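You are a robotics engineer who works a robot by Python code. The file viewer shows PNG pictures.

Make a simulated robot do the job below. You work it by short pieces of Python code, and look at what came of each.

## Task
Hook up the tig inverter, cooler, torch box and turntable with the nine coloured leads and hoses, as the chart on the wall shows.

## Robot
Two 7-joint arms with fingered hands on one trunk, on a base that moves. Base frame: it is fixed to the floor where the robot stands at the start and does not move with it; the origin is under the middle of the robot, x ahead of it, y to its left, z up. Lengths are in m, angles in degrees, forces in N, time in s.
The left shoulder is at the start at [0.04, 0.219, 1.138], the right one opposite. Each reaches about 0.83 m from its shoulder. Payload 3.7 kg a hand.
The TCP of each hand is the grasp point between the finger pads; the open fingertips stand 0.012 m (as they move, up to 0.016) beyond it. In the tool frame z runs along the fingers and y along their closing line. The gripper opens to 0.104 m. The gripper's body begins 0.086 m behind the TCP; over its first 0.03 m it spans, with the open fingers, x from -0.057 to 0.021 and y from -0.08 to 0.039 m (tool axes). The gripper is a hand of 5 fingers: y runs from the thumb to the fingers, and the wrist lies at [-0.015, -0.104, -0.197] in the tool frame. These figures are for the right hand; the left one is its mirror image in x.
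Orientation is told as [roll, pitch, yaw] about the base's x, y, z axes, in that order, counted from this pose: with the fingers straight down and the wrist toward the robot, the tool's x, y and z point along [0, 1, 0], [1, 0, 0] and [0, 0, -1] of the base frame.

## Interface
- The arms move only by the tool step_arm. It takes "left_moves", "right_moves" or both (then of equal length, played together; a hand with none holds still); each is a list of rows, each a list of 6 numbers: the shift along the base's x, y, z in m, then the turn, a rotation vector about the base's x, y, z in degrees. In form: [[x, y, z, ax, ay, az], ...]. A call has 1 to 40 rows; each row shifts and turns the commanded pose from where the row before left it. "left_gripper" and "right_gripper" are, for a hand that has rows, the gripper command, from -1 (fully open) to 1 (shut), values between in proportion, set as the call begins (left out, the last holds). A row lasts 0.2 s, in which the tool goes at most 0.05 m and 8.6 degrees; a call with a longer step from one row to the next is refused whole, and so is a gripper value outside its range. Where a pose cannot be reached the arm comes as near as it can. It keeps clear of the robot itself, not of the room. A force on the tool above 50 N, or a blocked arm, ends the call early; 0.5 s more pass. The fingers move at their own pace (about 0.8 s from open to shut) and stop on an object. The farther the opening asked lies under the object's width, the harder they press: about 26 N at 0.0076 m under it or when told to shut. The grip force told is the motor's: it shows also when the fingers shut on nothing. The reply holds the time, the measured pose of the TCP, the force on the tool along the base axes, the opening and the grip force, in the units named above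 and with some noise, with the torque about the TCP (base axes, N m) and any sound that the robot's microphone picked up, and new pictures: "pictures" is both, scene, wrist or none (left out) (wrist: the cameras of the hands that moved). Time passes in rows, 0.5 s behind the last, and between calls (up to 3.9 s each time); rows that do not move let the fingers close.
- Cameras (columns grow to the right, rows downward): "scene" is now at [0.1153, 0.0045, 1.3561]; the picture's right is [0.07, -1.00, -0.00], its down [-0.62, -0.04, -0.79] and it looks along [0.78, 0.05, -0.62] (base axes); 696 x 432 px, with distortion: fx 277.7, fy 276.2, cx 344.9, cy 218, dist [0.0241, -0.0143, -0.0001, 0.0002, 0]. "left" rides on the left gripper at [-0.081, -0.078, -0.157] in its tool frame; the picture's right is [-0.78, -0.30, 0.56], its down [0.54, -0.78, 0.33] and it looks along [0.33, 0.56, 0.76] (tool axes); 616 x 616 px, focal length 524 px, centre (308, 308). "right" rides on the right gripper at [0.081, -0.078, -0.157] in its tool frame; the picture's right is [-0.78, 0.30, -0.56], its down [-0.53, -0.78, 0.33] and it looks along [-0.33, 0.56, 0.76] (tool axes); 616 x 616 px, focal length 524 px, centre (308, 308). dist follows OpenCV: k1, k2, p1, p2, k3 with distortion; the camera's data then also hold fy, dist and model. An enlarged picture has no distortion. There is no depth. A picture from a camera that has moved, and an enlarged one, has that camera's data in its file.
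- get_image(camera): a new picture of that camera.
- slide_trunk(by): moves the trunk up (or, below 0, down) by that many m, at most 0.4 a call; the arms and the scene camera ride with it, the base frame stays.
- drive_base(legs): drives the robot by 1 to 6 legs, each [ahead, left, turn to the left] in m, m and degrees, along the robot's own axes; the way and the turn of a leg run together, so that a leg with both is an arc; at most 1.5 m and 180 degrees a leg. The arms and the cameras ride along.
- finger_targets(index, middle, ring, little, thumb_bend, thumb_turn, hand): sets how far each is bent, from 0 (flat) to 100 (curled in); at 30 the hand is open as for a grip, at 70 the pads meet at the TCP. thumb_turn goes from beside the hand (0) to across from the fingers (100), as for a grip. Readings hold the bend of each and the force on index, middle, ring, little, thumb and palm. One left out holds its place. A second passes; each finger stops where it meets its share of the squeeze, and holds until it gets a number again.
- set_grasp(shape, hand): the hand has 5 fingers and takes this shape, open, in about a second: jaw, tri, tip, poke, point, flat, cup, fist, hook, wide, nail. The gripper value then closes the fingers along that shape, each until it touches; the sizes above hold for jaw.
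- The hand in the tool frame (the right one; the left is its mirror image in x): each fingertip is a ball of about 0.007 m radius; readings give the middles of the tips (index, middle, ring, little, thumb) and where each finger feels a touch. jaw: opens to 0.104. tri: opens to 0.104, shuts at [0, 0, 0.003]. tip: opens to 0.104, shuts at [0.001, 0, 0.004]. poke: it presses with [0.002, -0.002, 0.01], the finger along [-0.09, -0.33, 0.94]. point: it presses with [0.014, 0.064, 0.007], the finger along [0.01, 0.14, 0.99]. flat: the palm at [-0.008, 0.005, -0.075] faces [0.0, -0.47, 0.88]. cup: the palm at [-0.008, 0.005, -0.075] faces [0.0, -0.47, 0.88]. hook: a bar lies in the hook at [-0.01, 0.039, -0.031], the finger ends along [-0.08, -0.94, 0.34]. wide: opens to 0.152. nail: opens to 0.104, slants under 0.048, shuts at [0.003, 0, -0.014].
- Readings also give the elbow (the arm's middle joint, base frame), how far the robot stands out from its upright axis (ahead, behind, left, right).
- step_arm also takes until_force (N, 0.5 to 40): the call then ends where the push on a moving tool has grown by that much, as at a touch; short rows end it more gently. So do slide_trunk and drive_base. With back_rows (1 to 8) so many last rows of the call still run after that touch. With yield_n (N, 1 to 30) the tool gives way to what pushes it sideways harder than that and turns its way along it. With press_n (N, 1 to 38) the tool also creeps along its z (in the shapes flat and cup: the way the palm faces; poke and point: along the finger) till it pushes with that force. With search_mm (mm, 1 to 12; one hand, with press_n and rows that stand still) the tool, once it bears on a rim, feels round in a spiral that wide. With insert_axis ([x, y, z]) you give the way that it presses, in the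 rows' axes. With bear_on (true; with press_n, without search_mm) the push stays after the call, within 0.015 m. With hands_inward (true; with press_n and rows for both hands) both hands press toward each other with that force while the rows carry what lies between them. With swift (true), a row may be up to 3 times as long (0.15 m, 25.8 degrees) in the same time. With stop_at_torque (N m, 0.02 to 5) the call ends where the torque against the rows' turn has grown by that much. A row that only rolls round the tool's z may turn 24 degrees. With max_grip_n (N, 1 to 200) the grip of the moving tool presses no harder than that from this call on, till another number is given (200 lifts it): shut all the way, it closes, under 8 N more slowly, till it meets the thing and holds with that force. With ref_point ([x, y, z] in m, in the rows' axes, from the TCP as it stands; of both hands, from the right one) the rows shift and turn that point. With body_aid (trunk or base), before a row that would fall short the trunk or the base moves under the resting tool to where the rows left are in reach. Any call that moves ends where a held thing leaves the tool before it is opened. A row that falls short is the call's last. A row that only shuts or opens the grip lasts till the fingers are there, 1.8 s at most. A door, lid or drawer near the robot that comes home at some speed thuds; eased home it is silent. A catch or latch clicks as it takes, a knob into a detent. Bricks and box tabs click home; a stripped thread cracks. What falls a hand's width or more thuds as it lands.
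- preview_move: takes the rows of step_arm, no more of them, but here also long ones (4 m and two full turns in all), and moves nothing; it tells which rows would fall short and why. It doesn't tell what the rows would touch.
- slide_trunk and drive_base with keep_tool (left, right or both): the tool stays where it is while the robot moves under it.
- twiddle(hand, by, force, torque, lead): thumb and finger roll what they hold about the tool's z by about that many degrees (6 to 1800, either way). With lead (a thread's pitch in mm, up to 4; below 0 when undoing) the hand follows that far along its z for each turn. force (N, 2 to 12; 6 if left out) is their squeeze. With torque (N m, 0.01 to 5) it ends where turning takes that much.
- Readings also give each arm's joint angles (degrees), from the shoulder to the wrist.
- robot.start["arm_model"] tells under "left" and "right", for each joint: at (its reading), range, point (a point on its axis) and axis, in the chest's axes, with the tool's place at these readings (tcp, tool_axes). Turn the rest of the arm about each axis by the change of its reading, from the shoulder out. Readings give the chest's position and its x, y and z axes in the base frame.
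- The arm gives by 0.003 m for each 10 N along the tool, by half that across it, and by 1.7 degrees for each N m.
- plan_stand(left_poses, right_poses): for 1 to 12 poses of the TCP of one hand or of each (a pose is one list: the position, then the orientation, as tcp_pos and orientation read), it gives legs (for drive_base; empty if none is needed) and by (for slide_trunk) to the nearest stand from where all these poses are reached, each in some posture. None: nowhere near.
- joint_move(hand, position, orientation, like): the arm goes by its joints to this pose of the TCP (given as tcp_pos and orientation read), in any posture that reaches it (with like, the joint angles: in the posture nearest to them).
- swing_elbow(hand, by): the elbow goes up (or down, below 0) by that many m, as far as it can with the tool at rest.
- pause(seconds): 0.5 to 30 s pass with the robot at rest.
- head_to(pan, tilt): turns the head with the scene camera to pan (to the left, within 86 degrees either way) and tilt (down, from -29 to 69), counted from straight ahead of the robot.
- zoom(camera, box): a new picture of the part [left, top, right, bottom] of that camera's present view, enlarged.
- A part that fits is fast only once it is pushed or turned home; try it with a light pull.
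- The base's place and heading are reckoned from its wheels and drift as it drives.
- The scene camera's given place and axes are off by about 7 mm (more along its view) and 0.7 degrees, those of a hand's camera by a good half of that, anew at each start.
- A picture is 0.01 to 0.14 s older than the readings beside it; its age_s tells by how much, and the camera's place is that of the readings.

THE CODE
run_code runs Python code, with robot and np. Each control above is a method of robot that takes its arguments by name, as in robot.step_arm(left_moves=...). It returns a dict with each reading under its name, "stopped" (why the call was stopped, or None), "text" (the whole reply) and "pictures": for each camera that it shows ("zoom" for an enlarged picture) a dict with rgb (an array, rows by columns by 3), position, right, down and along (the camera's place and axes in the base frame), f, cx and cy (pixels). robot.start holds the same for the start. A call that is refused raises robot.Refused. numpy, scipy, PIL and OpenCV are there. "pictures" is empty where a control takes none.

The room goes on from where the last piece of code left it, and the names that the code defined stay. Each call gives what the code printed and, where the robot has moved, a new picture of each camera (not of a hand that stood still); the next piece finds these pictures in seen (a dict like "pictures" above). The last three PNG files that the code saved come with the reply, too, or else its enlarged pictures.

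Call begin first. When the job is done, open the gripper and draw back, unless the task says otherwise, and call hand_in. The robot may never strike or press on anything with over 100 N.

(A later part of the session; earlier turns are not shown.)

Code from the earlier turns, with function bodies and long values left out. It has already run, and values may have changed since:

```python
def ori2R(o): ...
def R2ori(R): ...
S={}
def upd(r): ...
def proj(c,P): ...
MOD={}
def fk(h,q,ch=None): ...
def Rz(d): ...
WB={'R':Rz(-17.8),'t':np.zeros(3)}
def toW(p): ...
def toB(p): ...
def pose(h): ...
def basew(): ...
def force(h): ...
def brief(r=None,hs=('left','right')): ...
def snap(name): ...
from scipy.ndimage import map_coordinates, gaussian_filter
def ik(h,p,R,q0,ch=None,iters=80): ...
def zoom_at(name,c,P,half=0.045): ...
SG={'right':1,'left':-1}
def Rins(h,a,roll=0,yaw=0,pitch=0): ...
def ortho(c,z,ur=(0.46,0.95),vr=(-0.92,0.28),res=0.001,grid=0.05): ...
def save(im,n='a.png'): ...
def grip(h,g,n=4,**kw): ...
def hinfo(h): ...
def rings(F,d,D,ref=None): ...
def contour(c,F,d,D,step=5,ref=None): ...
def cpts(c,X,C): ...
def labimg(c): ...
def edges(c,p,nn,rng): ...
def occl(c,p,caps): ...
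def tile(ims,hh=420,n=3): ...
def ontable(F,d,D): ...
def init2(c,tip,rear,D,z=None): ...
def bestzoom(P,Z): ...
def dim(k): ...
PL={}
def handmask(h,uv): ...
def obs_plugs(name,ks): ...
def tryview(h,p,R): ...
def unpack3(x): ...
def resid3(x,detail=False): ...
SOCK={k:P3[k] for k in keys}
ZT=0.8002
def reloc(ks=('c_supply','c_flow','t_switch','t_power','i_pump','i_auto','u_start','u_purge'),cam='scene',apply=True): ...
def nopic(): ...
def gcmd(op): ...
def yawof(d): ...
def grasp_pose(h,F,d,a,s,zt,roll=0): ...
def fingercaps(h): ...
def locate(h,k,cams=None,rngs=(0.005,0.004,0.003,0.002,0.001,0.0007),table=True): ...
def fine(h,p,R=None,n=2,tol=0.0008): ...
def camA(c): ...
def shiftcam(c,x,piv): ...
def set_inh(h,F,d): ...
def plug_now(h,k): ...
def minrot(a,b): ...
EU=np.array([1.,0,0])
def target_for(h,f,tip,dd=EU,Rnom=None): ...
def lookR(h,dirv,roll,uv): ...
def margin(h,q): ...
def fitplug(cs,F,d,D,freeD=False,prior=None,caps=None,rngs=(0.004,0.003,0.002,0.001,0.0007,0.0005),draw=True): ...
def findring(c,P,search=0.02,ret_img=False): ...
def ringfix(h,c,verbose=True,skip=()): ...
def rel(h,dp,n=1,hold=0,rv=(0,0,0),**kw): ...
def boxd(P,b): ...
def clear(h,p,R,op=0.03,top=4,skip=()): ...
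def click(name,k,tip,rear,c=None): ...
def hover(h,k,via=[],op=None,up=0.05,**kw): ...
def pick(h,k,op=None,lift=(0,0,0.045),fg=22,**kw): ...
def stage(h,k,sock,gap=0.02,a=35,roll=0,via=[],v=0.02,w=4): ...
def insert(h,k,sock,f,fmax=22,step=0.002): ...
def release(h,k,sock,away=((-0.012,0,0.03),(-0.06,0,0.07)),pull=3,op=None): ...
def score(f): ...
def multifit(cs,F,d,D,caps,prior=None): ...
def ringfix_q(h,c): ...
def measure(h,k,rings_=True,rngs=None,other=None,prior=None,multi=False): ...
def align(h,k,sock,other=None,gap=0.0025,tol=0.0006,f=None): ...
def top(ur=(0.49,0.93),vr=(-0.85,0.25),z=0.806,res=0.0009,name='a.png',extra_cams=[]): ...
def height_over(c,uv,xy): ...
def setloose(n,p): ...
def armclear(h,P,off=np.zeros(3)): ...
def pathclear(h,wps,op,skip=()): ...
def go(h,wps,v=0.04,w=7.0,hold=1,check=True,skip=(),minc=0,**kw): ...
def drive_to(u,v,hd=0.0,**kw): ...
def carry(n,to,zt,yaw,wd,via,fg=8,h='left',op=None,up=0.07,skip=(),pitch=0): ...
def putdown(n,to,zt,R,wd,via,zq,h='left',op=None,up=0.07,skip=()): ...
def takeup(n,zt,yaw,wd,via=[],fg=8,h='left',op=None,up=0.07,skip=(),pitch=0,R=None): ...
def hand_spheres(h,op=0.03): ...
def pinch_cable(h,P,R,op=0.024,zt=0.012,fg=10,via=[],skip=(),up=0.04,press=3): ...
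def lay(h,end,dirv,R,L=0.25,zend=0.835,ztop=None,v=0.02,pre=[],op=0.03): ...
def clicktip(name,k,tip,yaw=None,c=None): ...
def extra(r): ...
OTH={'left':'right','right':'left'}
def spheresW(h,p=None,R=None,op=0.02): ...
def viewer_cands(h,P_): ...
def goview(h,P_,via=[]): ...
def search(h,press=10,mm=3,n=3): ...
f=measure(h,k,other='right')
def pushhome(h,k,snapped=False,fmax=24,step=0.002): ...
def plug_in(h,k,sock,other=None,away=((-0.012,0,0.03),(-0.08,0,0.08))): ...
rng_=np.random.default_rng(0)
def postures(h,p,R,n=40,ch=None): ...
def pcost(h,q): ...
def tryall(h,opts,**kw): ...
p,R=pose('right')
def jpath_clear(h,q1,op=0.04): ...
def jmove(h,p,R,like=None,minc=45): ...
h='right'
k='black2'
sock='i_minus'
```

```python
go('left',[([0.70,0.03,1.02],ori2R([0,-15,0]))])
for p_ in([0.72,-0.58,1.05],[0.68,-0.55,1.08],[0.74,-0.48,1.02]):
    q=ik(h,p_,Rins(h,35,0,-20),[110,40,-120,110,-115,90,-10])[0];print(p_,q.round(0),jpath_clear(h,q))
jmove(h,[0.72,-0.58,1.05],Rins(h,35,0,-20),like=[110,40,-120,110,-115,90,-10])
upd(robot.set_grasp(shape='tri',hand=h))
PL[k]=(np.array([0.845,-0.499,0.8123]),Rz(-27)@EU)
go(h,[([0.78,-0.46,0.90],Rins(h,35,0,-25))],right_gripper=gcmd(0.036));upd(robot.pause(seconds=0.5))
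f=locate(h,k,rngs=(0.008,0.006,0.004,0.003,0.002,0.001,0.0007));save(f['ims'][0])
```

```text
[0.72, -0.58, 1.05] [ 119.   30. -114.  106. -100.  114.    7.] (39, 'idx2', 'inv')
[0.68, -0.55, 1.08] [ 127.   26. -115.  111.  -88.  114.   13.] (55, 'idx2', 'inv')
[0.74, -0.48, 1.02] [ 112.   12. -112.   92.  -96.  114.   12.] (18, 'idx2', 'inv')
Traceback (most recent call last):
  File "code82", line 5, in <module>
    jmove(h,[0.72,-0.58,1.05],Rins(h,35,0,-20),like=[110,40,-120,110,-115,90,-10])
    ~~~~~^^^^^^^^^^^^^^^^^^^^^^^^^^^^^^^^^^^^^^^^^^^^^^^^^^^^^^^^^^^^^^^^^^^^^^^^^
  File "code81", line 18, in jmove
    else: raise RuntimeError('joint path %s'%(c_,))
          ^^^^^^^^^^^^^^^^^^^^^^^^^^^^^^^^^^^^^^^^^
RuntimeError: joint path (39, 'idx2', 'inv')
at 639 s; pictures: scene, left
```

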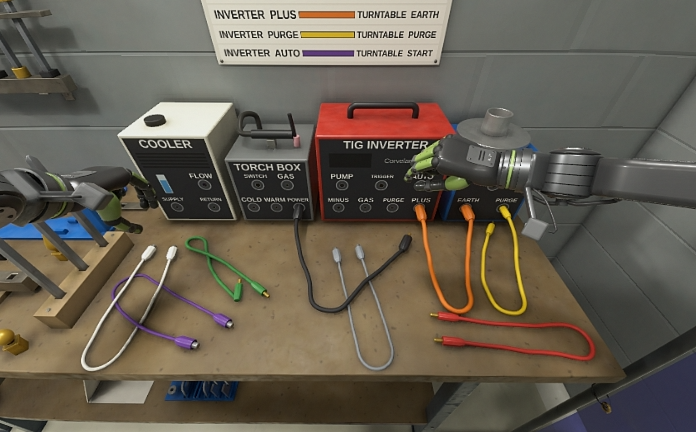

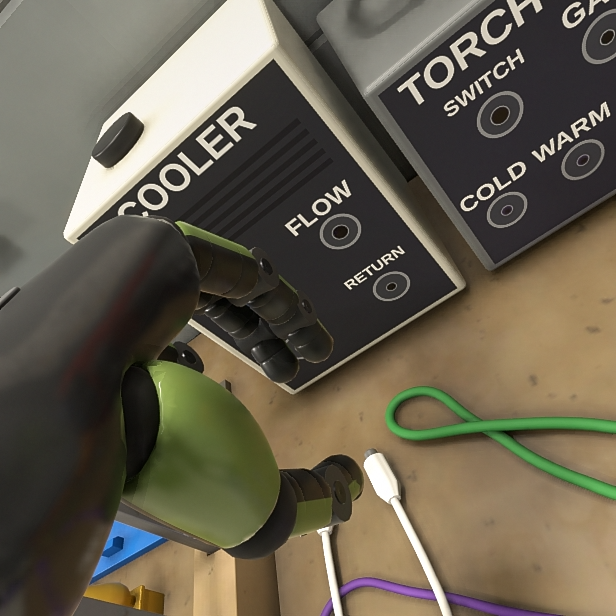

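```python
r=upd(robot.swing_elbow(hand=h,by=-0.12));brief(r,h);print(toW(S['right_elbow']))
p,R=pose(h)
try:
    tryall(h,[[([0.70,-0.52,1.06],ori2R([0,-20,30])),([0.70,-0.52,1.0],Rins(h,35,0,0))],[([0.68,-0.50,1.08],ori2R([0,-10,0]))]])
except RuntimeError as ex:
    print(ex);go(h,[([0.68,-0.47,1.08],R)]);jmove(h,[0.68,-0.56,1.04],Rins(h,35,0,0),like=[110,40,-120,110,-115,90,-10])
brief(None,h)
upd(robot.set_grasp(shape='tri',hand=h))
PL[k]=(np.array([0.845,-0.499,0.8123]),Rz(-27)@EU)
go(h,[([0.78,-0.46,0.90],Rins(h,35,0,-25))],right_gripper=gcmd(0.036));upd(robot.pause(seconds=0.5))
f=locate(h,k,rngs=(0.008,0.006,0.004,0.003,0.002,0.001,0.0007));save(f['ims'][0])
```

```text
right p [ 0.7588 -0.4594  1.0504] ori [-25.3 -38.8  83.6] F [ 0.5 -0.7  0. ] open 0.0105 ff [0.1, 0.0, 0.1, 0.1, 0.0, 0.1] q [113.2, 57.7, -122.7, 102.2, -162.7, -23.3, -123.0]
[ 0.4332 -0.8128  1.2019]
right p [ 0.6811 -0.502   1.0814] ori [ -0.1 -10.   -0.1] F [ 0.8 -0.2 -0.2] open 0.0105 ff [0.0, 0.1, 0.0, 0.1, 0.0, 0.0] q [138.1, 48.1, -119.4, 127.3, -107.8, 67.1, -97.4]
locate black2 [ 0.8424 -0.4949  0.8116] yaw -26.9 pitch -1.4 moved [-2.6  4.1 -0.7] [(235, 261, -0.32)]
at 649 s; pictures: scene, right, a.png
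```

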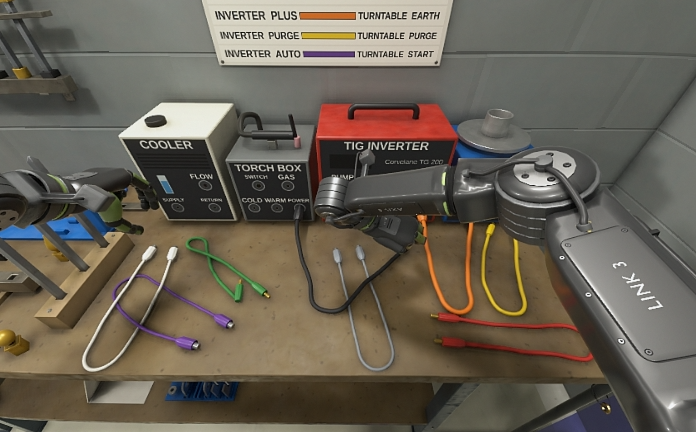

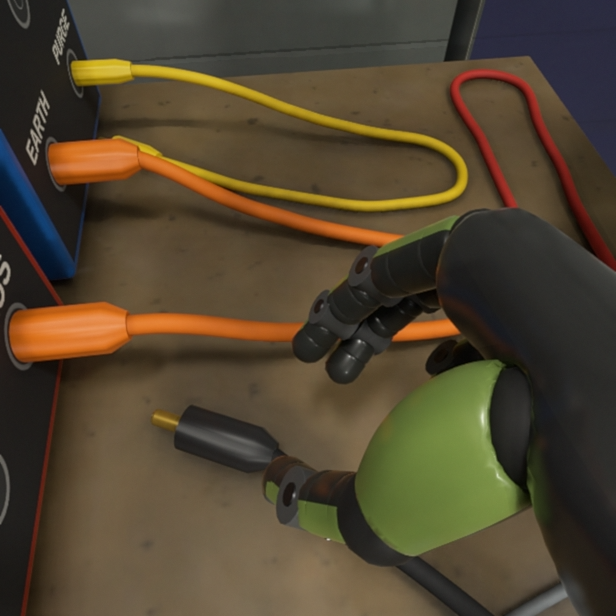

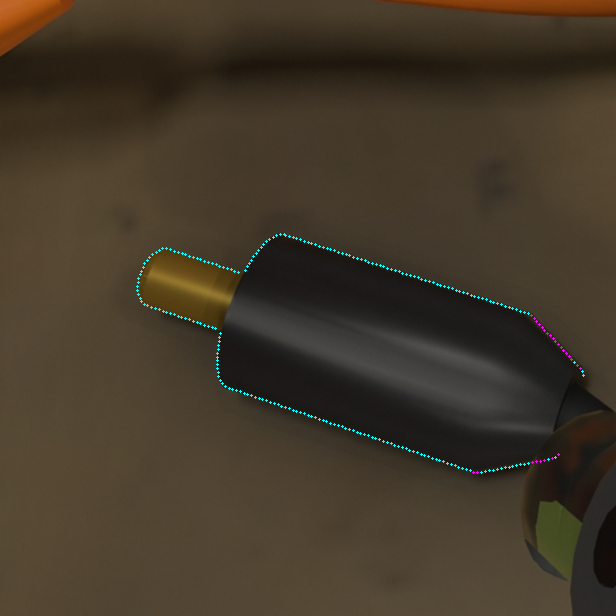

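```python
drive_to(0.225,-0.23,0.0,keep_tool='both');reloc(cam='scene',ks=('c_supply','c_flow','t_switch','t_cold','i_auto','u_start'));brief()
f=locate(h,k)
f=pick(h,k,lift=(-0.02,0.01,0.05),fg=28,zt=0.0155)
stage(h,k,sock,via=[([0.82,-0.38,0.89],Rins(h,35))]);brief(None,h)
if goview('left',SOCK[sock]-0.03*EU): plug_in(h,k,sock,'left')
else: plug_in(h,k,sock)
```

```text
reloc 3 shift mm [-0.9  3.1] deg 0.01 res mm [0.01 0.03 0.03] base [ 0.221 -0.233 -0.152]
left p [0.6978 0.0297 1.019 ] ori [ -0.2 -14.7  -0.1] F [-0.1 -0.6  0. ] open 0.0378 ff [0.0, 0.0, 0.0, 0.1, 0.0, 0.0] q [104.9, 72.4, -96.8, 130.9, 51.9, -67.5, 67.1]
right p [ 0.7787 -0.4597  0.8965] ori [  35.    0. -115.] F [ 0.5 -0.4 -1.1] open 0.0348 ff [0.1, 0.0, 0.0, 0.1, 0.0, 0.1] q [98.7, 19.3, -119.8, 86.2, -109.1, 103.4, 12.8]
locate black2 [ 0.8405 -0.4956  0.8118] yaw -27.1 pitch -1.4 moved [-1.8 -0.7  0.1] [(235, 258, -0.3)]
at [-1.7  1.   1.5] [0.2 0.3 0.7] [0.1, 0.8, 0.0, 0.0, 0.1, 0.0]
shut 0.0173 [8.3, 8.2, 0.0, 0.1, 16.7, 0.1] [1.2 0.2 2.2] []
lifted 0.0172 [6.8, 8.4, 0.0, 0.0, 16.1, 0.1] [-0.9 -0.7 -0.8] []
  tip [ 0.8368 -0.4934  0.8565] yaw -25.6 pitch -3.9 | toolF [18.  -2.4 23.9] a 39.1 dy -0.03 [(140, 143, -0.06)]
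clear at seat [(11, 'idx', 'inv'), (16, 'thumb', 'inv'), (21, 'idx1', 'inv'), (24, 'mid', 'inv')]
[] [92.3, 0.5, -120.3, 69.8, -120.9, 91.5, 1.2] 0.0173
right p [ 0.8433 -0.3118  0.8679] ori [ 39.2   0.  -91.5] F [ 1.5  0.4 -0.3] open 0.0173 ff [6.7, 8.7, 0.0, 0.1, 16.0, 0.0] q [92.3, 0.5, -120.3, 69.8, -120.9, 91.5, 1.2]
viewer [ 0.8449 -0.0831  0.9209] [ 25. -39. -84.] [93.1, 42.3, -124.7, 71.3, 33.7, 40.9, 36.5]
  tip [ 0.8933 -0.312   0.8615] yaw 0.6 pitch -0.9 | toolF [19.  -1.3 24.6] a 40.1 dy -0.04 [(147, 147, -0.2), (183, 200, 0.26)]
  tip [ 0.9065 -0.312   0.8604] yaw 0.0 pitch -0.3 | toolF [19.5 -1.7 23.2] a 40.2 dy -0.03 [(118, 144, -0.21), (180, 191, 0.2)]
err mm [-4.3  0.2  0. ]
search [18.5  0.8 -1. ] [-5.9 -0.6  0.3] ['the right tool went since the first touch: [0.0074, 0.003, 0.0006]', 'stopped in row 3 (right hand): it sank and bears again, or is held from two sides; the commanded pose is now the measured one']
1.4:-8,1,2 1.7:-11,1,1 0.9:-14,-0,2 3.9:-17,-1,3 6.4:-13,-1,1['heard: snap'] 7.8:-17,-1,2 6.8:-20,-2,2
snapped True 0.0158 [12.4, 13.7, 0.0, 0.1, 24.3, 0.0]
pull -0.4:-6.8 -0.6:-3.7 -0.6:-0.2 0.1:1.3 0.2:5.5
released [-0.1  0.3  0.4] []
at 692 s; pictures: scene, right, left, a.png
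```

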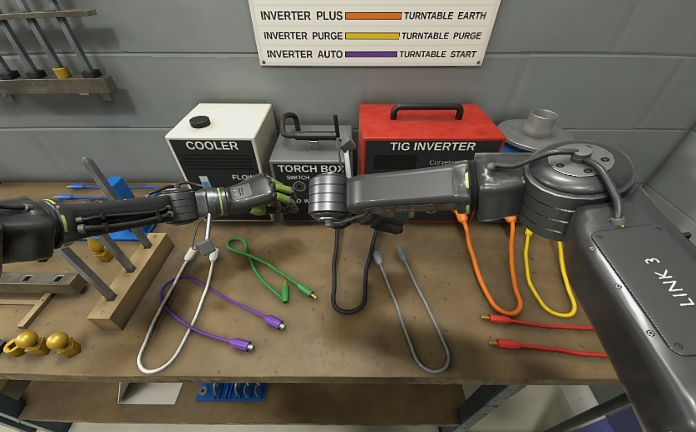

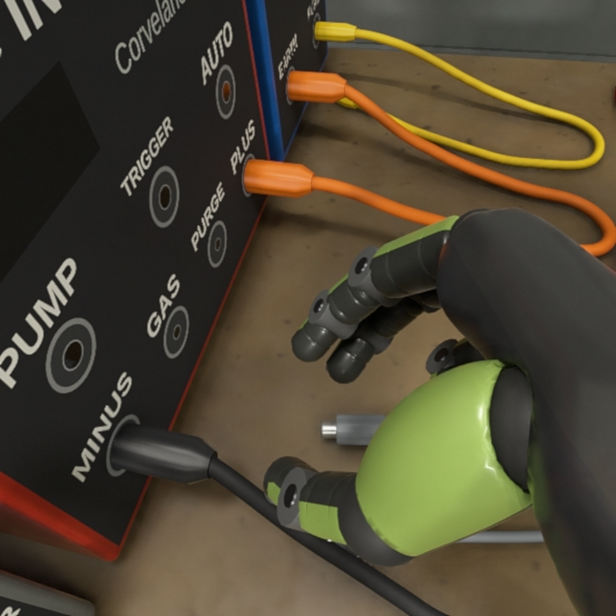

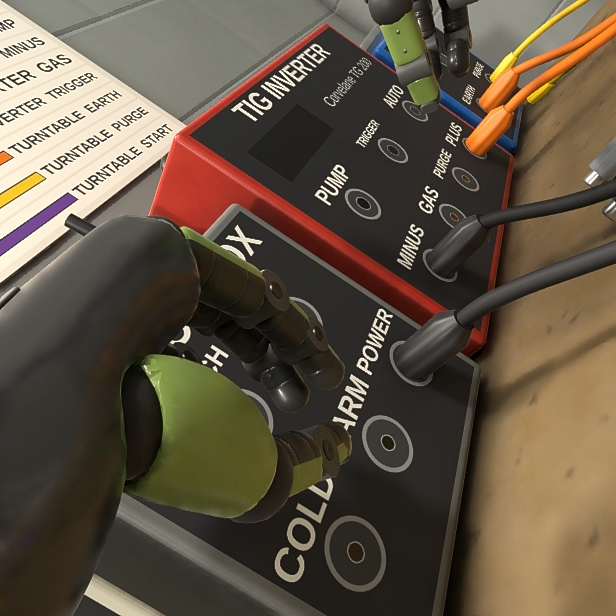

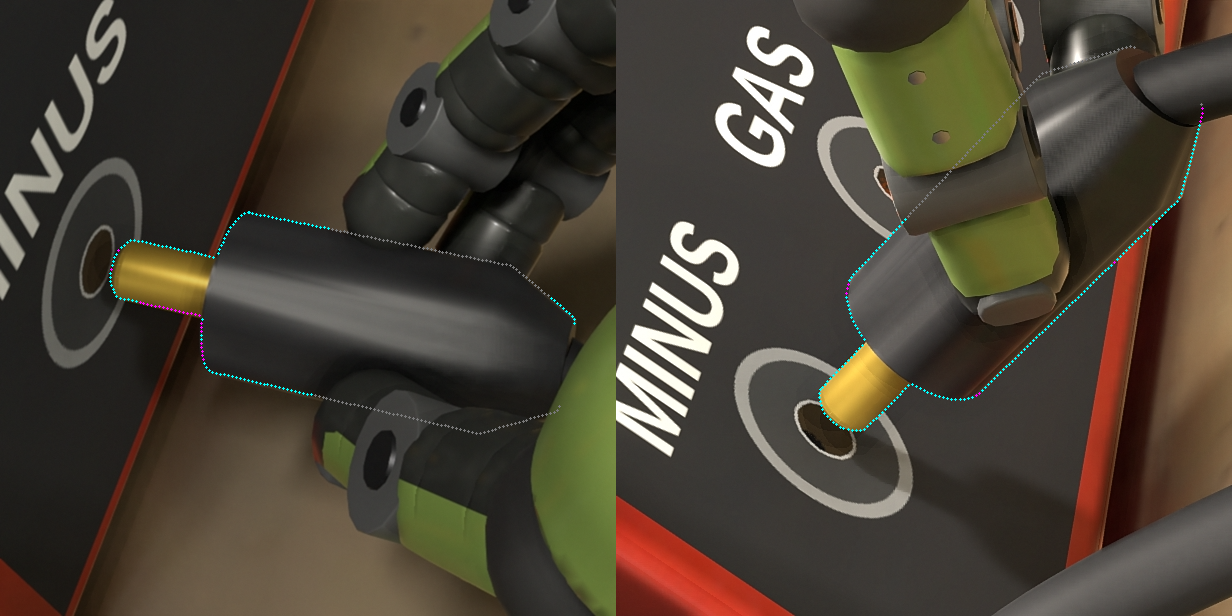

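```python
go('right',[([0.72,-0.50,0.95],Rins('right',20,0,-10))])
upd(robot.set_grasp(shape='tip',hand='right'))
go('right',[([0.72,-0.63,0.89],ori2R([0,0,-107]))],right_gripper=gcmd(0.024));upd(robot.pause(seconds=0.5));brief(None,'right');print(toW(S['right_elbow']))
c=snap('right');save(ortho([c],0.8045,(0.62,0.92),(-0.82,-0.58),0.0005,0.02))
```

```text
right p [ 0.7209 -0.6292  0.8928] ori [   0.     0.3 -107.3] F [0.6 0.2 0. ] open 0.0224 ff [0.1, 0.0, 0.0, 0.0, 0.0, 0.1] q [105.5, 44.9, -123.3, 84.2, -98.6, 98.8, -36.8]
[ 0.4941 -0.6622  1.19  ]
at 697 s; pictures: scene, right, a.png
```

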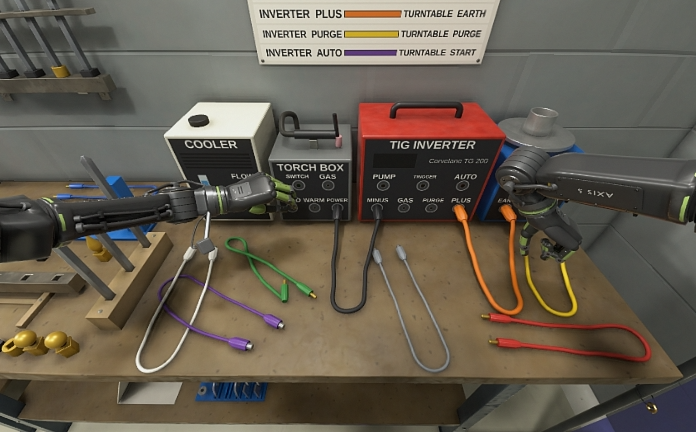

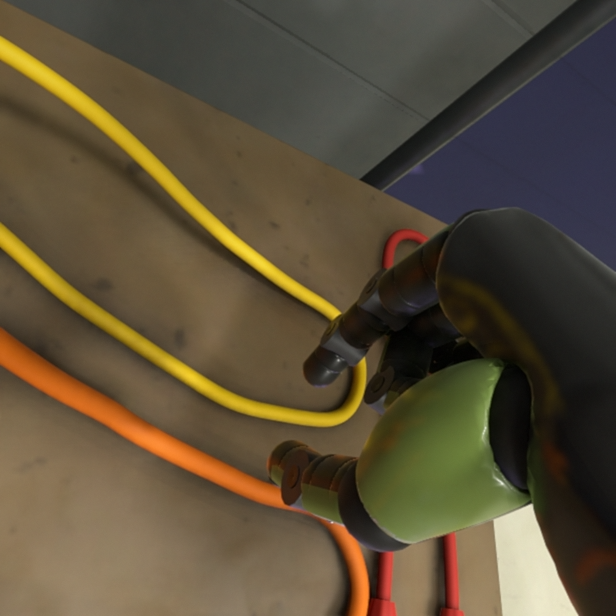

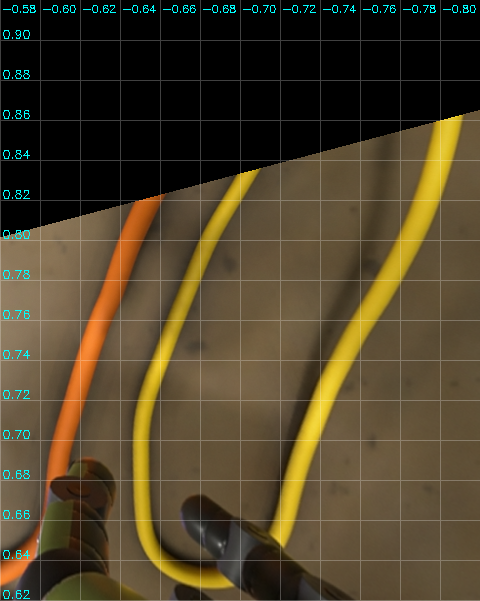

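```python
h='right'
pinch_cable(h,[0.745,-0.662],ori2R([0,0,-110]))
if 0.005<S[h+'_opening']<0.012:
    go(h,[([0.70,-0.65,0.86],ori2R([0,0,-104])),([0.635,-0.645,0.84],ori2R([0,0,-100]))],v=0.015)
    grip(h,gcmd(0.028),3);go(h,[([0.64,-0.645,0.90],None),([0.70,-0.62,0.95],Rins(h,30,0,-15))]);upd(robot.pause(seconds=0.5))
nopic()
```

```text
at [-1.5 -0.5  0.2] [ 0.3 -0.4  0.5] [0.6, 0.1, 0.0, 0.0, 0.2, 0.1]
shut [-1.1 -0.6  2.3] 0.0 [0.0, 0.0, 0.1, 0.1, 0.1, 0.1] [-0.4 -0.6  3.3]
lifted 0.0 [0.0, 0.1, 0.0, 0.0, 0.0, 0.0] [-0.3  0.1 -0.7] []
at 708 s; pictures: scene, right, a.png
```

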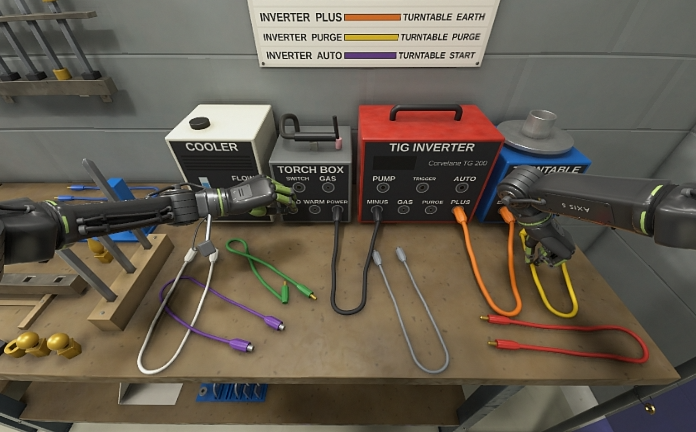

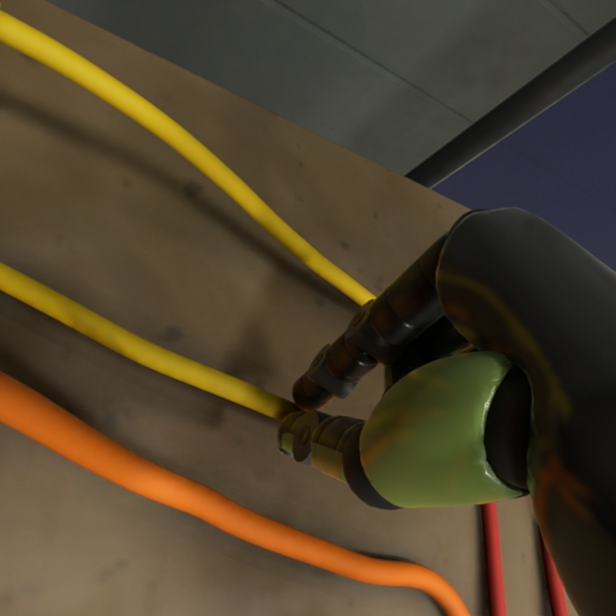

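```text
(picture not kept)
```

```python
grip(h,gcmd(0.024),3);go(h,[([0.73,-0.65,0.87],None)]);upd(robot.pause(seconds=0.5));c=snap(h);im=ortho([c],0.8045,(0.66,0.84),(-0.76,-0.60),0.0004,0.02)
def cable_pt(c,P,yaw,col,z=0.8045,w=0.025):
    d=Rz(yaw)@EU;n=Rz(yaw+90)@EU;ts=np.arange(-w,w,0.0003);out=[]
    for s in(-0.015,0,0.015):
        X=np.array([P[0],P[1],z])+d*s+ts[:,None]*n;uv=proj(c,X);rgb=np.stack([map_coordinates(c['rgb'][...,i].astype(float),[uv[:,1],uv[:,0]],order=1) for i in range(3)],1)
        m=col(rgb)
        if m.sum()>8:out.append((s,np.median(ts[m]),m.sum()*0.3))
    print('cable',[(a,round(b*1000,1),round(c_,1)) for a,b,c_ in out]);o=np.array(out)
    sl,t0=np.polyfit(o[:,0],o[:,1],1) if len(o)>1 else (0,o[0,1])
    return np.array([P[0],P[1],z])+n*t0,yaw+np.degrees(np.arctan(sl))
COL={'yellow':lambda x:(x[:,2]<0.35*x[:,1])&(x[:,1]>0.7*x[:,0])&(x[:,0]>70),'green':lambda x:(x[:,1]>1.25*x[:,0]),'red':lambda x:(x[:,0]>2.0*x[:,1]),'blue':lambda x:(x[:,2]>1.4*x[:,0]),
 'purple':lambda x:(x[:,2]>1.3*x[:,1]),'white':lambda x:(x.min(1)>165)&(x[:,2]>0.8*x[:,0]),'grey':lambda x:(x[:,2]>0.92*x[:,0])&(x[:,0]>70)}
P_,yw=cable_pt(c,[0.755,-0.666],-20,COL['yellow']);print(P_,yw)
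pinch_cable(h,P_,ori2R([0,0,yw-90]),fg=5,press=5,op=0.02);save(im)
```

```text
cable [(-0.015, np.float64(-2.5), np.float64(8.7)), (0, np.float64(-0.8), np.float64(8.4)), (0.015, np.float64(0.8), np.float64(8.7))]
[ 0.7547 -0.6668  0.8045] -13.72270151040241
at [0.4 0.6 1.3] [-0.3  0.1  0.7] [0.6, 0.0, 0.0, 0.0, 0.0, 0.0]
shut [ 1.2 -1.2  2.3] 0.0 [0.0, 0.0, 0.0, 0.0, 0.0, 0.0] [-0.4 -2.7  5.3]
lifted 0.0 [0.0, 0.0, 0.0, 0.1, 0.0, 0.1] [ 0.5 -0.1 -0.4] []
at 720 s; pictures: scene, right, a.png
```

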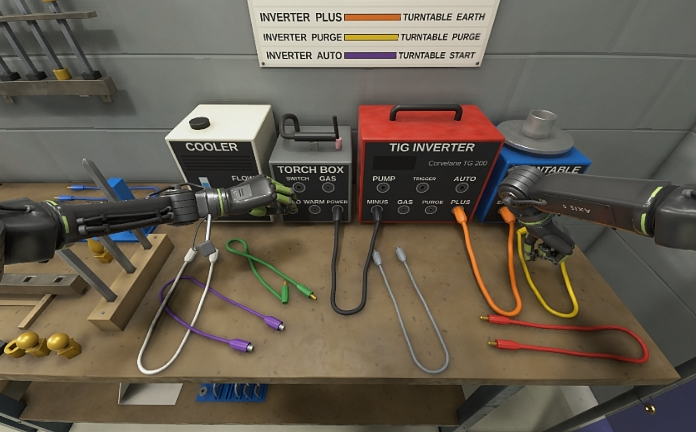

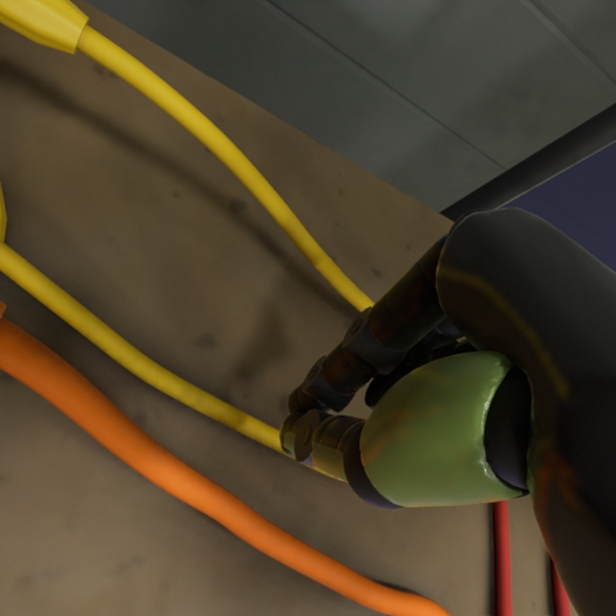

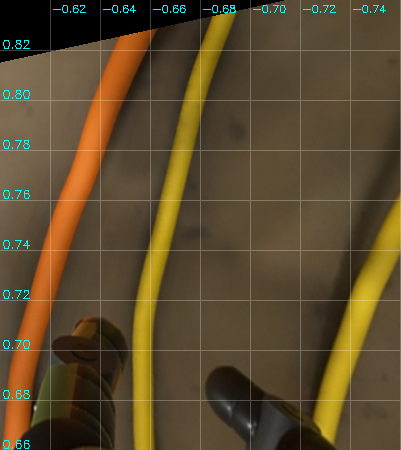

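```python
grip(h,gcmd(0.024),3);go(h,[([0.73,-0.65,0.87],None)]);upd(robot.pause(seconds=0.5));c=snap(h);hinfo(h)
P_,yw=cable_pt(c,[0.755,-0.666],-15,COL['yellow']);print(P_,yw)
pinch_cable(h,P_,ori2R([0,-7,yw-90]),fg=10,press=4,op=0.02);nopic();hinfo(h)
```

```text
tip open 0.0257 bend [60.0, 93.0, 95.0, 96.0, 60.0, 100.0] tips [[-0.0005, 0.0186, 0.0035], [-0.0095, -0.0046, -0.0471], [-0.0242, -0.0067, -0.0559], [-0.0366, -0.0082, -0.0624], [-0.0004, -0.0201, 0.0033]] ff [0.1, 0.0, 0.0, 0.0, 0.0, 0.0]
cable [(-0.015, np.float64(0.8), np.float64(8.7)), (0, np.float64(1.7), np.float64(8.1)), (0.015, np.float64(2.8), np.float64(8.4))]
[ 0.7555 -0.6643  0.8045] -11.281006026841938
at [2.2 1.6 2.4] [ 0.3 -0.6  0.8] [0.0, 0.0, 0.1, 0.0, 1.9, 0.1]
shut [-0.9  0.3  4.4] 0.0001 [0.0, 0.0, 0.0, 0.1, 0.1, 0.0] [-1.6  0.2  3.1]
lifted 0.0001 [0.0, 0.0, 0.0, 0.0, 0.0, 0.1] [ 0.1 -0.1 -0.9] []
tip open 0.0001 bend [67.0, 100.0, 100.0, 100.0, 70.0, 100.0] tips [[0.0044, 0.0057, 0.0052], [-0.0083, -0.0023, -0.0585], [-0.0249, -0.0034, -0.0665], [-0.0374, -0.005, -0.071], [0.0022, -0.0082, 0.0047]] ff [0.0, 0.0, 0.0, 0.0, 0.0, 0.1]
at 733 s; pictures: scene, right, a.png
```

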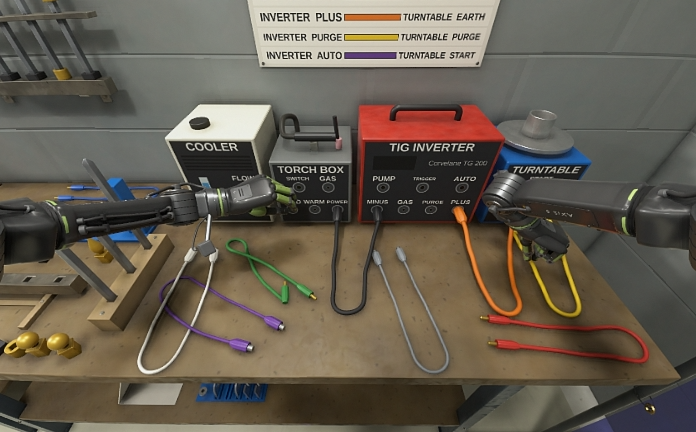

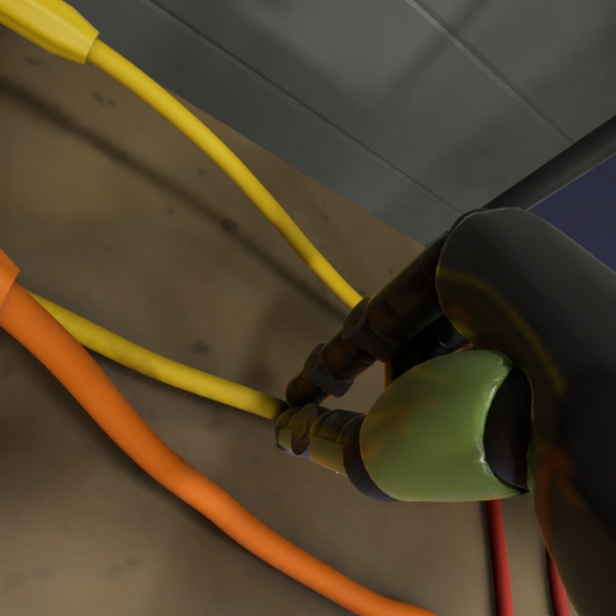

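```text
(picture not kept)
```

```python
go(h,[([0.73,-0.65,0.87],ori2R([0,0,-102]))]);upd(robot.set_grasp(shape='nail',hand=h));grip(h,gcmd(0.02),4);hinfo(h)
upd(robot.pause(seconds=0.5));c=snap(h)
P_,yw=cable_pt(c,[0.755,-0.666],-13,COL['yellow']);print(P_,yw)
def nail_cable(h,P,yaw,fg=5,press=3,skip=()):
    R=ori2R([0,0,yaw]);T=np.array(S[h+'_fingertips']);m=(T[0]+T[4])/2;zt=max(T[0][2],T[4][2])+0.008
    p=np.array([P[0],P[1],0])-(R@m)*[1,1,0];p[2]=ZT+zt
    go(h,[(p+[0,0,0.03],R)],skip=skip);go(h,[(p+[0,0,0.012],R)],v=0.012,check=False);fine(h,p+[0,0,0.012],R)
    r=rel(h,[0,0,-0.018],7,1,until_force=3);print('at',((pose(h)[0]-p)*1000).round(1),pose(h)[0][2],force(h).round(1),S[h+'_finger forces'])
    r=upd(robot.step_arm(**{h+'_moves':[[0]*6]*4},press_n=press))
    r=grip(h,1,9,max_grip_n=fg,press_n=press);print('shut',((pose(h)[0]-p)*1000).round(1),S[h+'_opening'],S[h+'_finger forces'],force(h).round(1))
    r=rel(h,[0,0,0.032],4,2);print('lifted',S[h+'_opening'],S[h+'_finger forces'],force(h).round(1),extra(r))
nail_cable(h,P_,yw-90);hinfo(h);nopic()
```

```text
nail open 0.0203 bend [72.0, 93.0, 95.0, 96.0, 50.0, 100.0] tips [[0.0028, 0.0166, -0.0144], [-0.009, -0.0043, -0.0476], [-0.0257, -0.0067, -0.0552], [-0.0358, -0.0084, -0.0619], [0.0036, -0.0172, -0.0149]] ff [0.0, 0.0, 0.0, 0.1, 0.0, 0.1]
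cable [(-0.015, np.float64(13.4), np.float64(8.7)), (0, np.float64(18.4), np.float64(8.4)), (0.015, np.float64(22.3), np.float64(5.4))]
[ 0.759  -0.6485  0.8045] 3.436059224635734
at [ 0.3 -0.3  9. ] 0.8032999999999998 [ 1.4 -0.5  1.7] [0.0, 0.1, 0.0, 0.1, 0.0, 0.1]
shut [0.3 1.8 8.6] 0.0001 [0.0, 0.0, 0.1, 0.1, 0.0, 0.0] [1.2 1.2 1.3]
lifted 0.0001 [0.0, 0.0, 0.0, 0.0, 0.1, 0.1] [-0.1 -0.3  0.7] []
nail open 0.0001 bend [76.0, 98.0, 99.0, 100.0, 53.0, 100.0] tips [[0.0041, 0.0041, -0.0128], [-0.0094, -0.0034, -0.0543], [-0.0249, -0.0066, -0.0613], [-0.0368, -0.007, -0.0677], [0.003, -0.0062, -0.0142]] ff [0.0, 0.0, 0.0, 0.0, 0.1, 0.1]
at 747 s; pictures: scene, right, a.png
```

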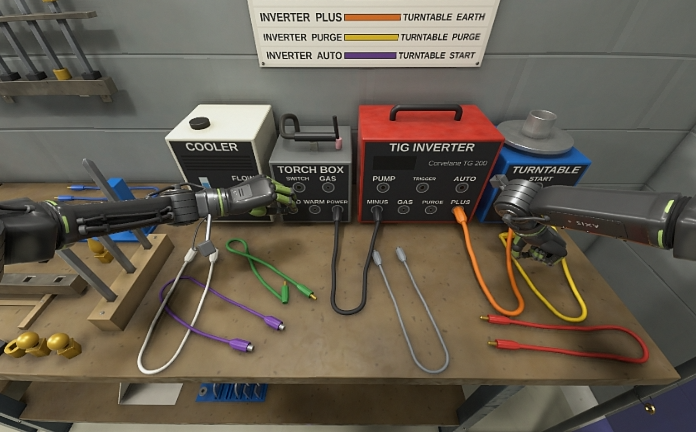

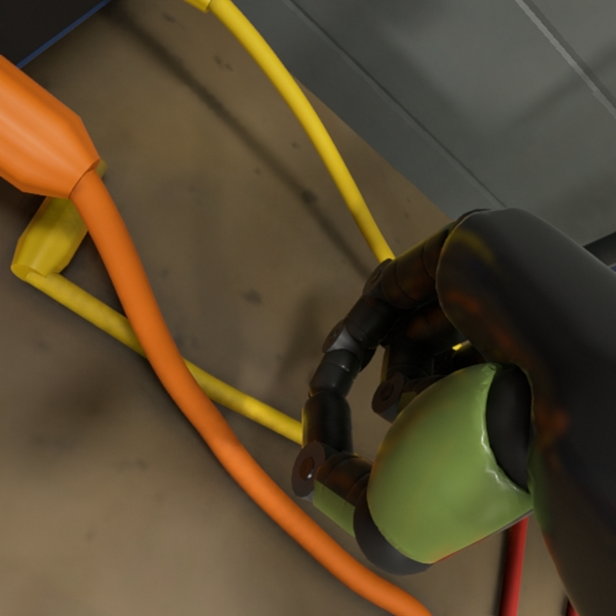

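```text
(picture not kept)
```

```python
p,R=pose(h);T=np.array(S[h+'_fingertips']);m=p+R@((T[0]+T[4])/2);print(m,proj(snap(h),m),proj(snap(h),[m[0],m[1],0.8045]))
c=snap('scene');z1=zoom_at('scene',c,m,0.09)
rel(h,[-0.02,0,0.02],2,3);z2=zoom_at('scene',c,m,0.09)
save(np.hstack([z1['rgb'],z2['rgb']]))
```

```text
[ 0.7599 -0.6475  0.8479] [324.668  400.2514] [261.3726 422.7162]
at 751 s; pictures: scene, right, a.png
```

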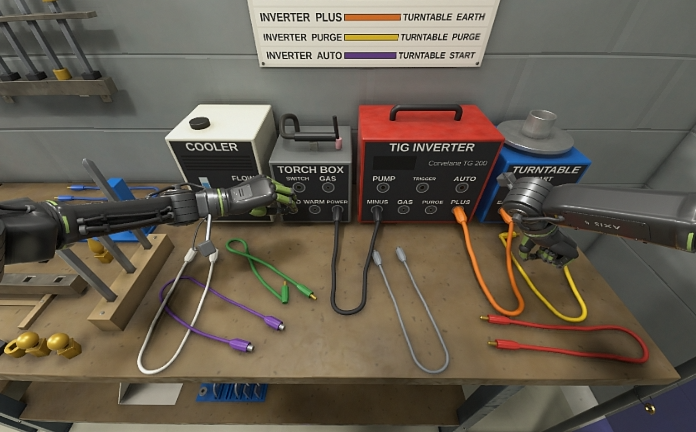

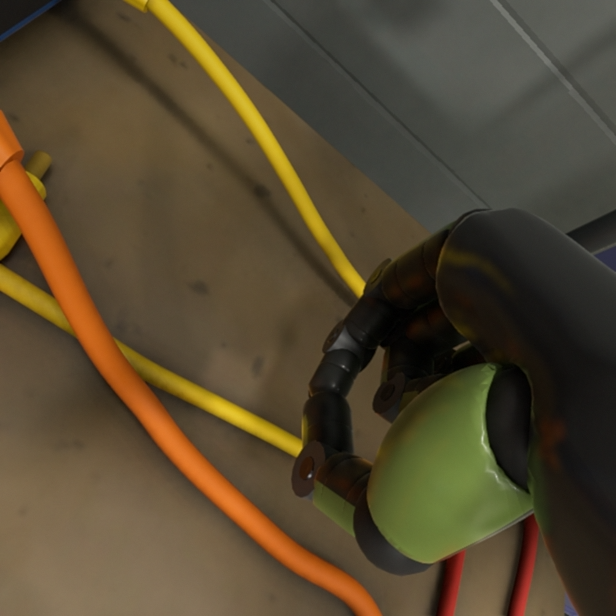

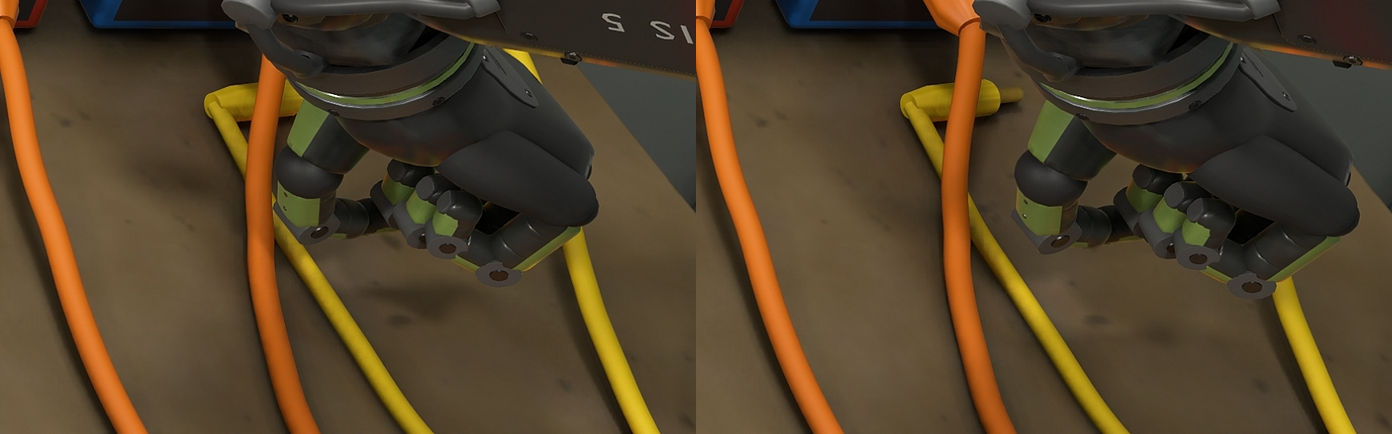

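```python
go(h,[([0.70,-0.66,0.88],ori2R([0,0,-85]))]);upd(robot.set_grasp(shape='tip',hand=h));grip(h,gcmd(0.024),4)
upd(robot.pause(seconds=0.5));c=snap(h)
P_,yw=cable_pt(c,[0.735,-0.655],10,COL['yellow']);print(P_,yw)
pinch_cable(h,P_,ori2R([0,-4,yw-90]),fg=10,press=4,op=0.02);im1=snap(h)['rgb']
p,R=pose(h);go(h,[(p+[-0.04,-0.015,0.0],None)],v=0.012);save(im1)
```

```text
cable [(-0.015, np.float64(4.0), np.float64(8.4)), (0, np.float64(2.3), np.float64(8.7)), (0.015, np.float64(1.1), np.float64(8.7))]
[ 0.7346 -0.6526  0.8045] 4.573187501427152
at [-0.9 -1.4  2. ] [ 0.4 -0.3  3.8] [0.0, 0.0, 0.1, 0.1, 2.7, 0.0]
shut [-1.6 -1.5  3.3] 0.0001 [0.2, 0.0, 0.0, 0.0, 0.0, 0.0] [-0.6 -1.1  2.9]
lifted 0.0001 [0.0, 0.0, 0.0, 0.0, 0.0, 0.0] [-0.7 -0.1 -0.3] []
at 768 s; pictures: scene, right, a.png
```

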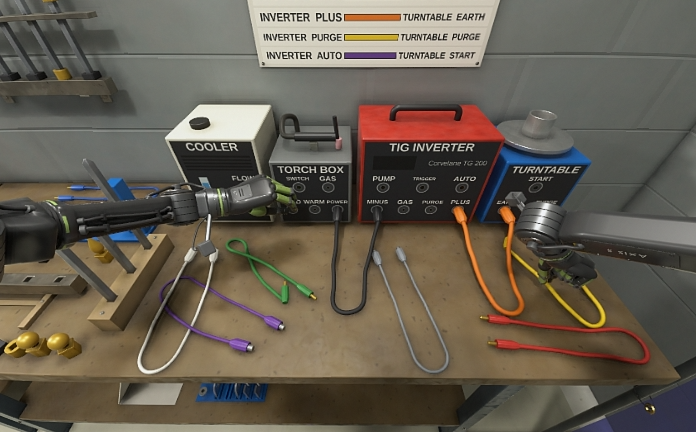

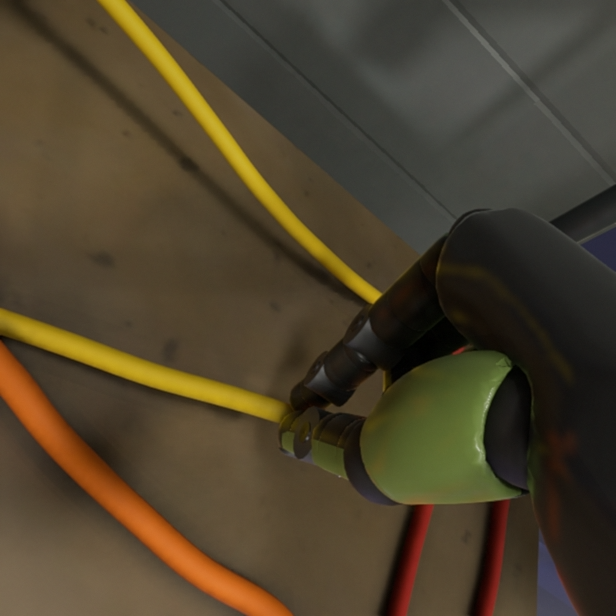

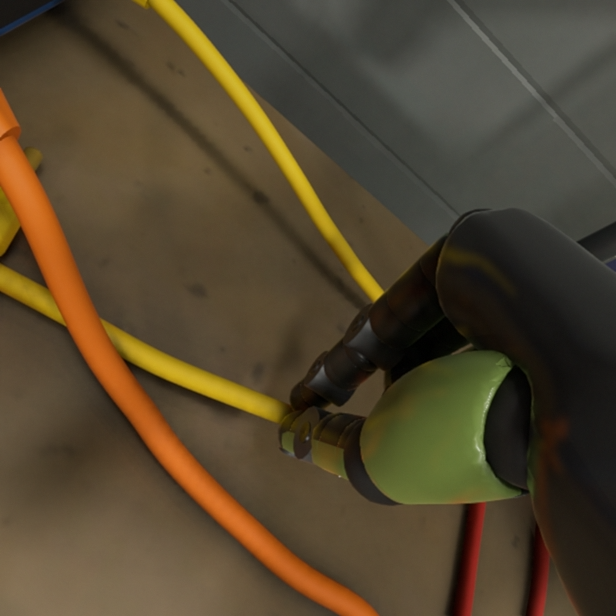

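```python
go(h,[([0.66,-0.69,0.845],None),([0.625,-0.685,0.835],None)],v=0.012)
grip(h,gcmd(0.028),3);go(h,[([0.63,-0.685,0.90],None),([0.70,-0.64,0.93],Rins(h,35,0,0))]);upd(robot.pause(seconds=0.5));nopic()
```

```text
at 775 s; pictures: scene, right, a.png
```

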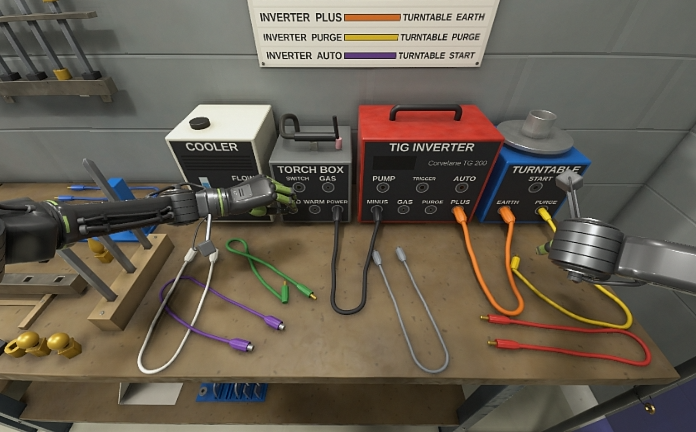

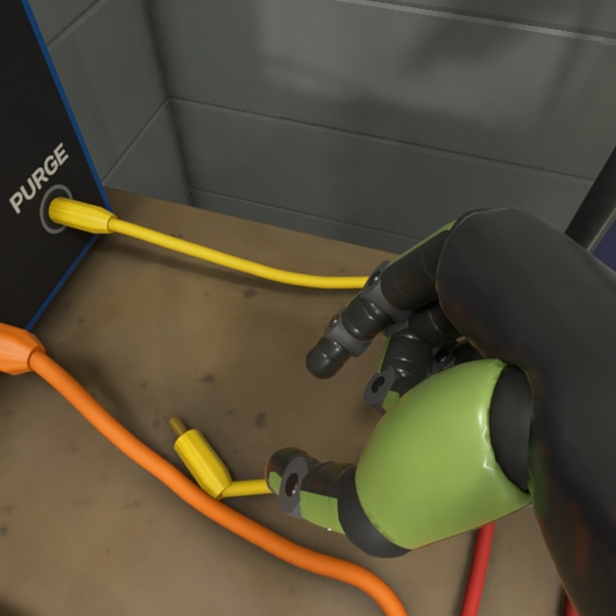

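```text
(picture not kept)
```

```python
k='yellow1';click('right',k,(174,422),(224,494))
go(h,[([0.69,-0.63,0.88],ori2R([0,0,-70]))],right_gripper=gcmd(0.024));upd(robot.pause(seconds=0.5));c=snap(h)
im=ortho([c],0.8055,(0.62,0.82),(-0.74,-0.56),0.0004,0.02)
F,d=PL[k];Rr=F-d*0.04;print(Rr)
P_,yw=cable_pt(c,Rr+Rz(25)@np.array([-0.035,0,0]),25,COL['yellow'],z=0.8055);print(P_,yw);save(im)
```

```text
yellow1 [ 0.7777 -0.6509  0.8085] -34.48546840874221
[ 0.7447 -0.6283  0.8085]
cable [(-0.015, np.float64(-2.8), np.float64(8.7)), (0, np.float64(-3.5), np.float64(9.0)), (0.015, np.float64(-4.1), np.float64(9.0))]
[ 0.7144 -0.6462  0.8055] 22.423428169731157
at 777 s; pictures: scene, right, a.png
```

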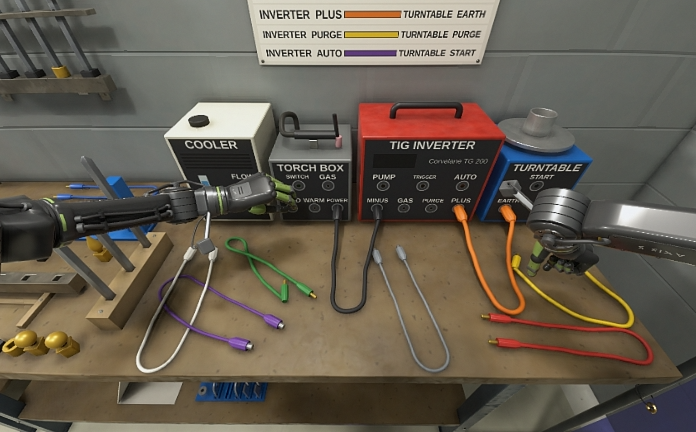

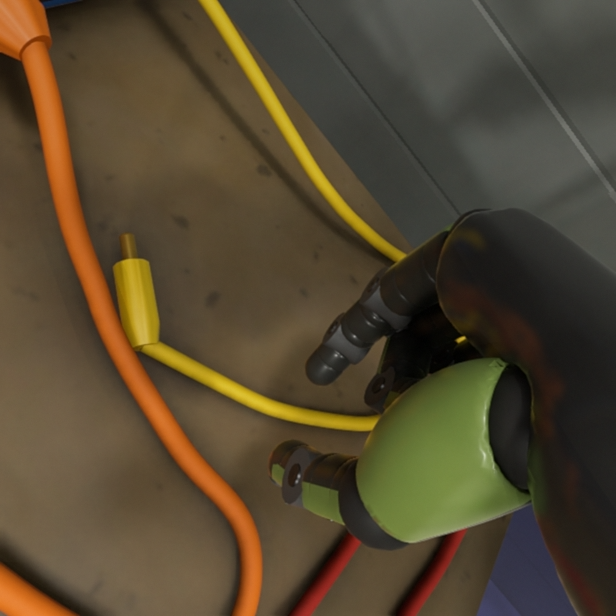

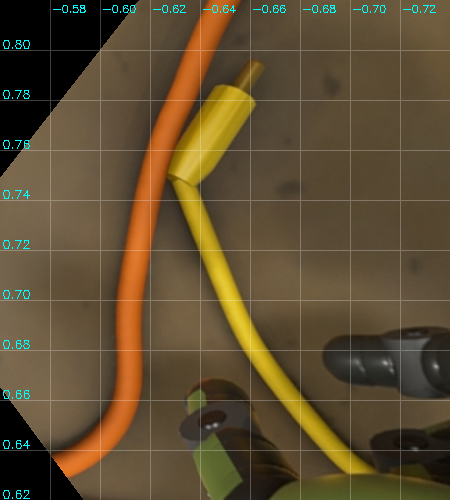

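```python
pinch_cable(h,P_+Rz(yw)@np.array([-0.006,0,0]),ori2R([0,-4,yw-90]),fg=10,press=4,op=0.018)
p,R=pose(h)
go(h,[(p+[0,0,0.07],None)],v=0.015);im1=snap(h)['rgb']
go(h,[([0.745,-0.465,0.92],ori2R([0,-4,-80]))],v=0.02,hold=4)
go(h,[([0.74,-0.465,0.865],None),([0.71,-0.465,0.835],None),([0.69,-0.467,0.825],None)],v=0.01);im2=snap(h)['rgb']
grip(h,gcmd(0.028),3);go(h,[([0.69,-0.467,0.88],None),([0.72,-0.45,0.91],Rins(h,35,0,0))]);upd(robot.pause(seconds=0.5));save(tile([im1,im2],400))
```

```text
at [ 1.1 -0.3  0.9] [-0.4  0.6  1. ] [0.0, 0.0, 0.0, 0.0, 0.8, 0.0]
shut [ 0.3 -1.6  1.5] 0.0 [0.1, 0.0, 0.1, 0.1, 0.1, 0.0] [-1.7 -0.8  3.3]
lifted 0.0 [0.0, 0.0, 0.0, 0.0, 0.0, 0.0] [ 0.8  0.9 -0.6] []
at 800 s; pictures: scene, right, a.png
```

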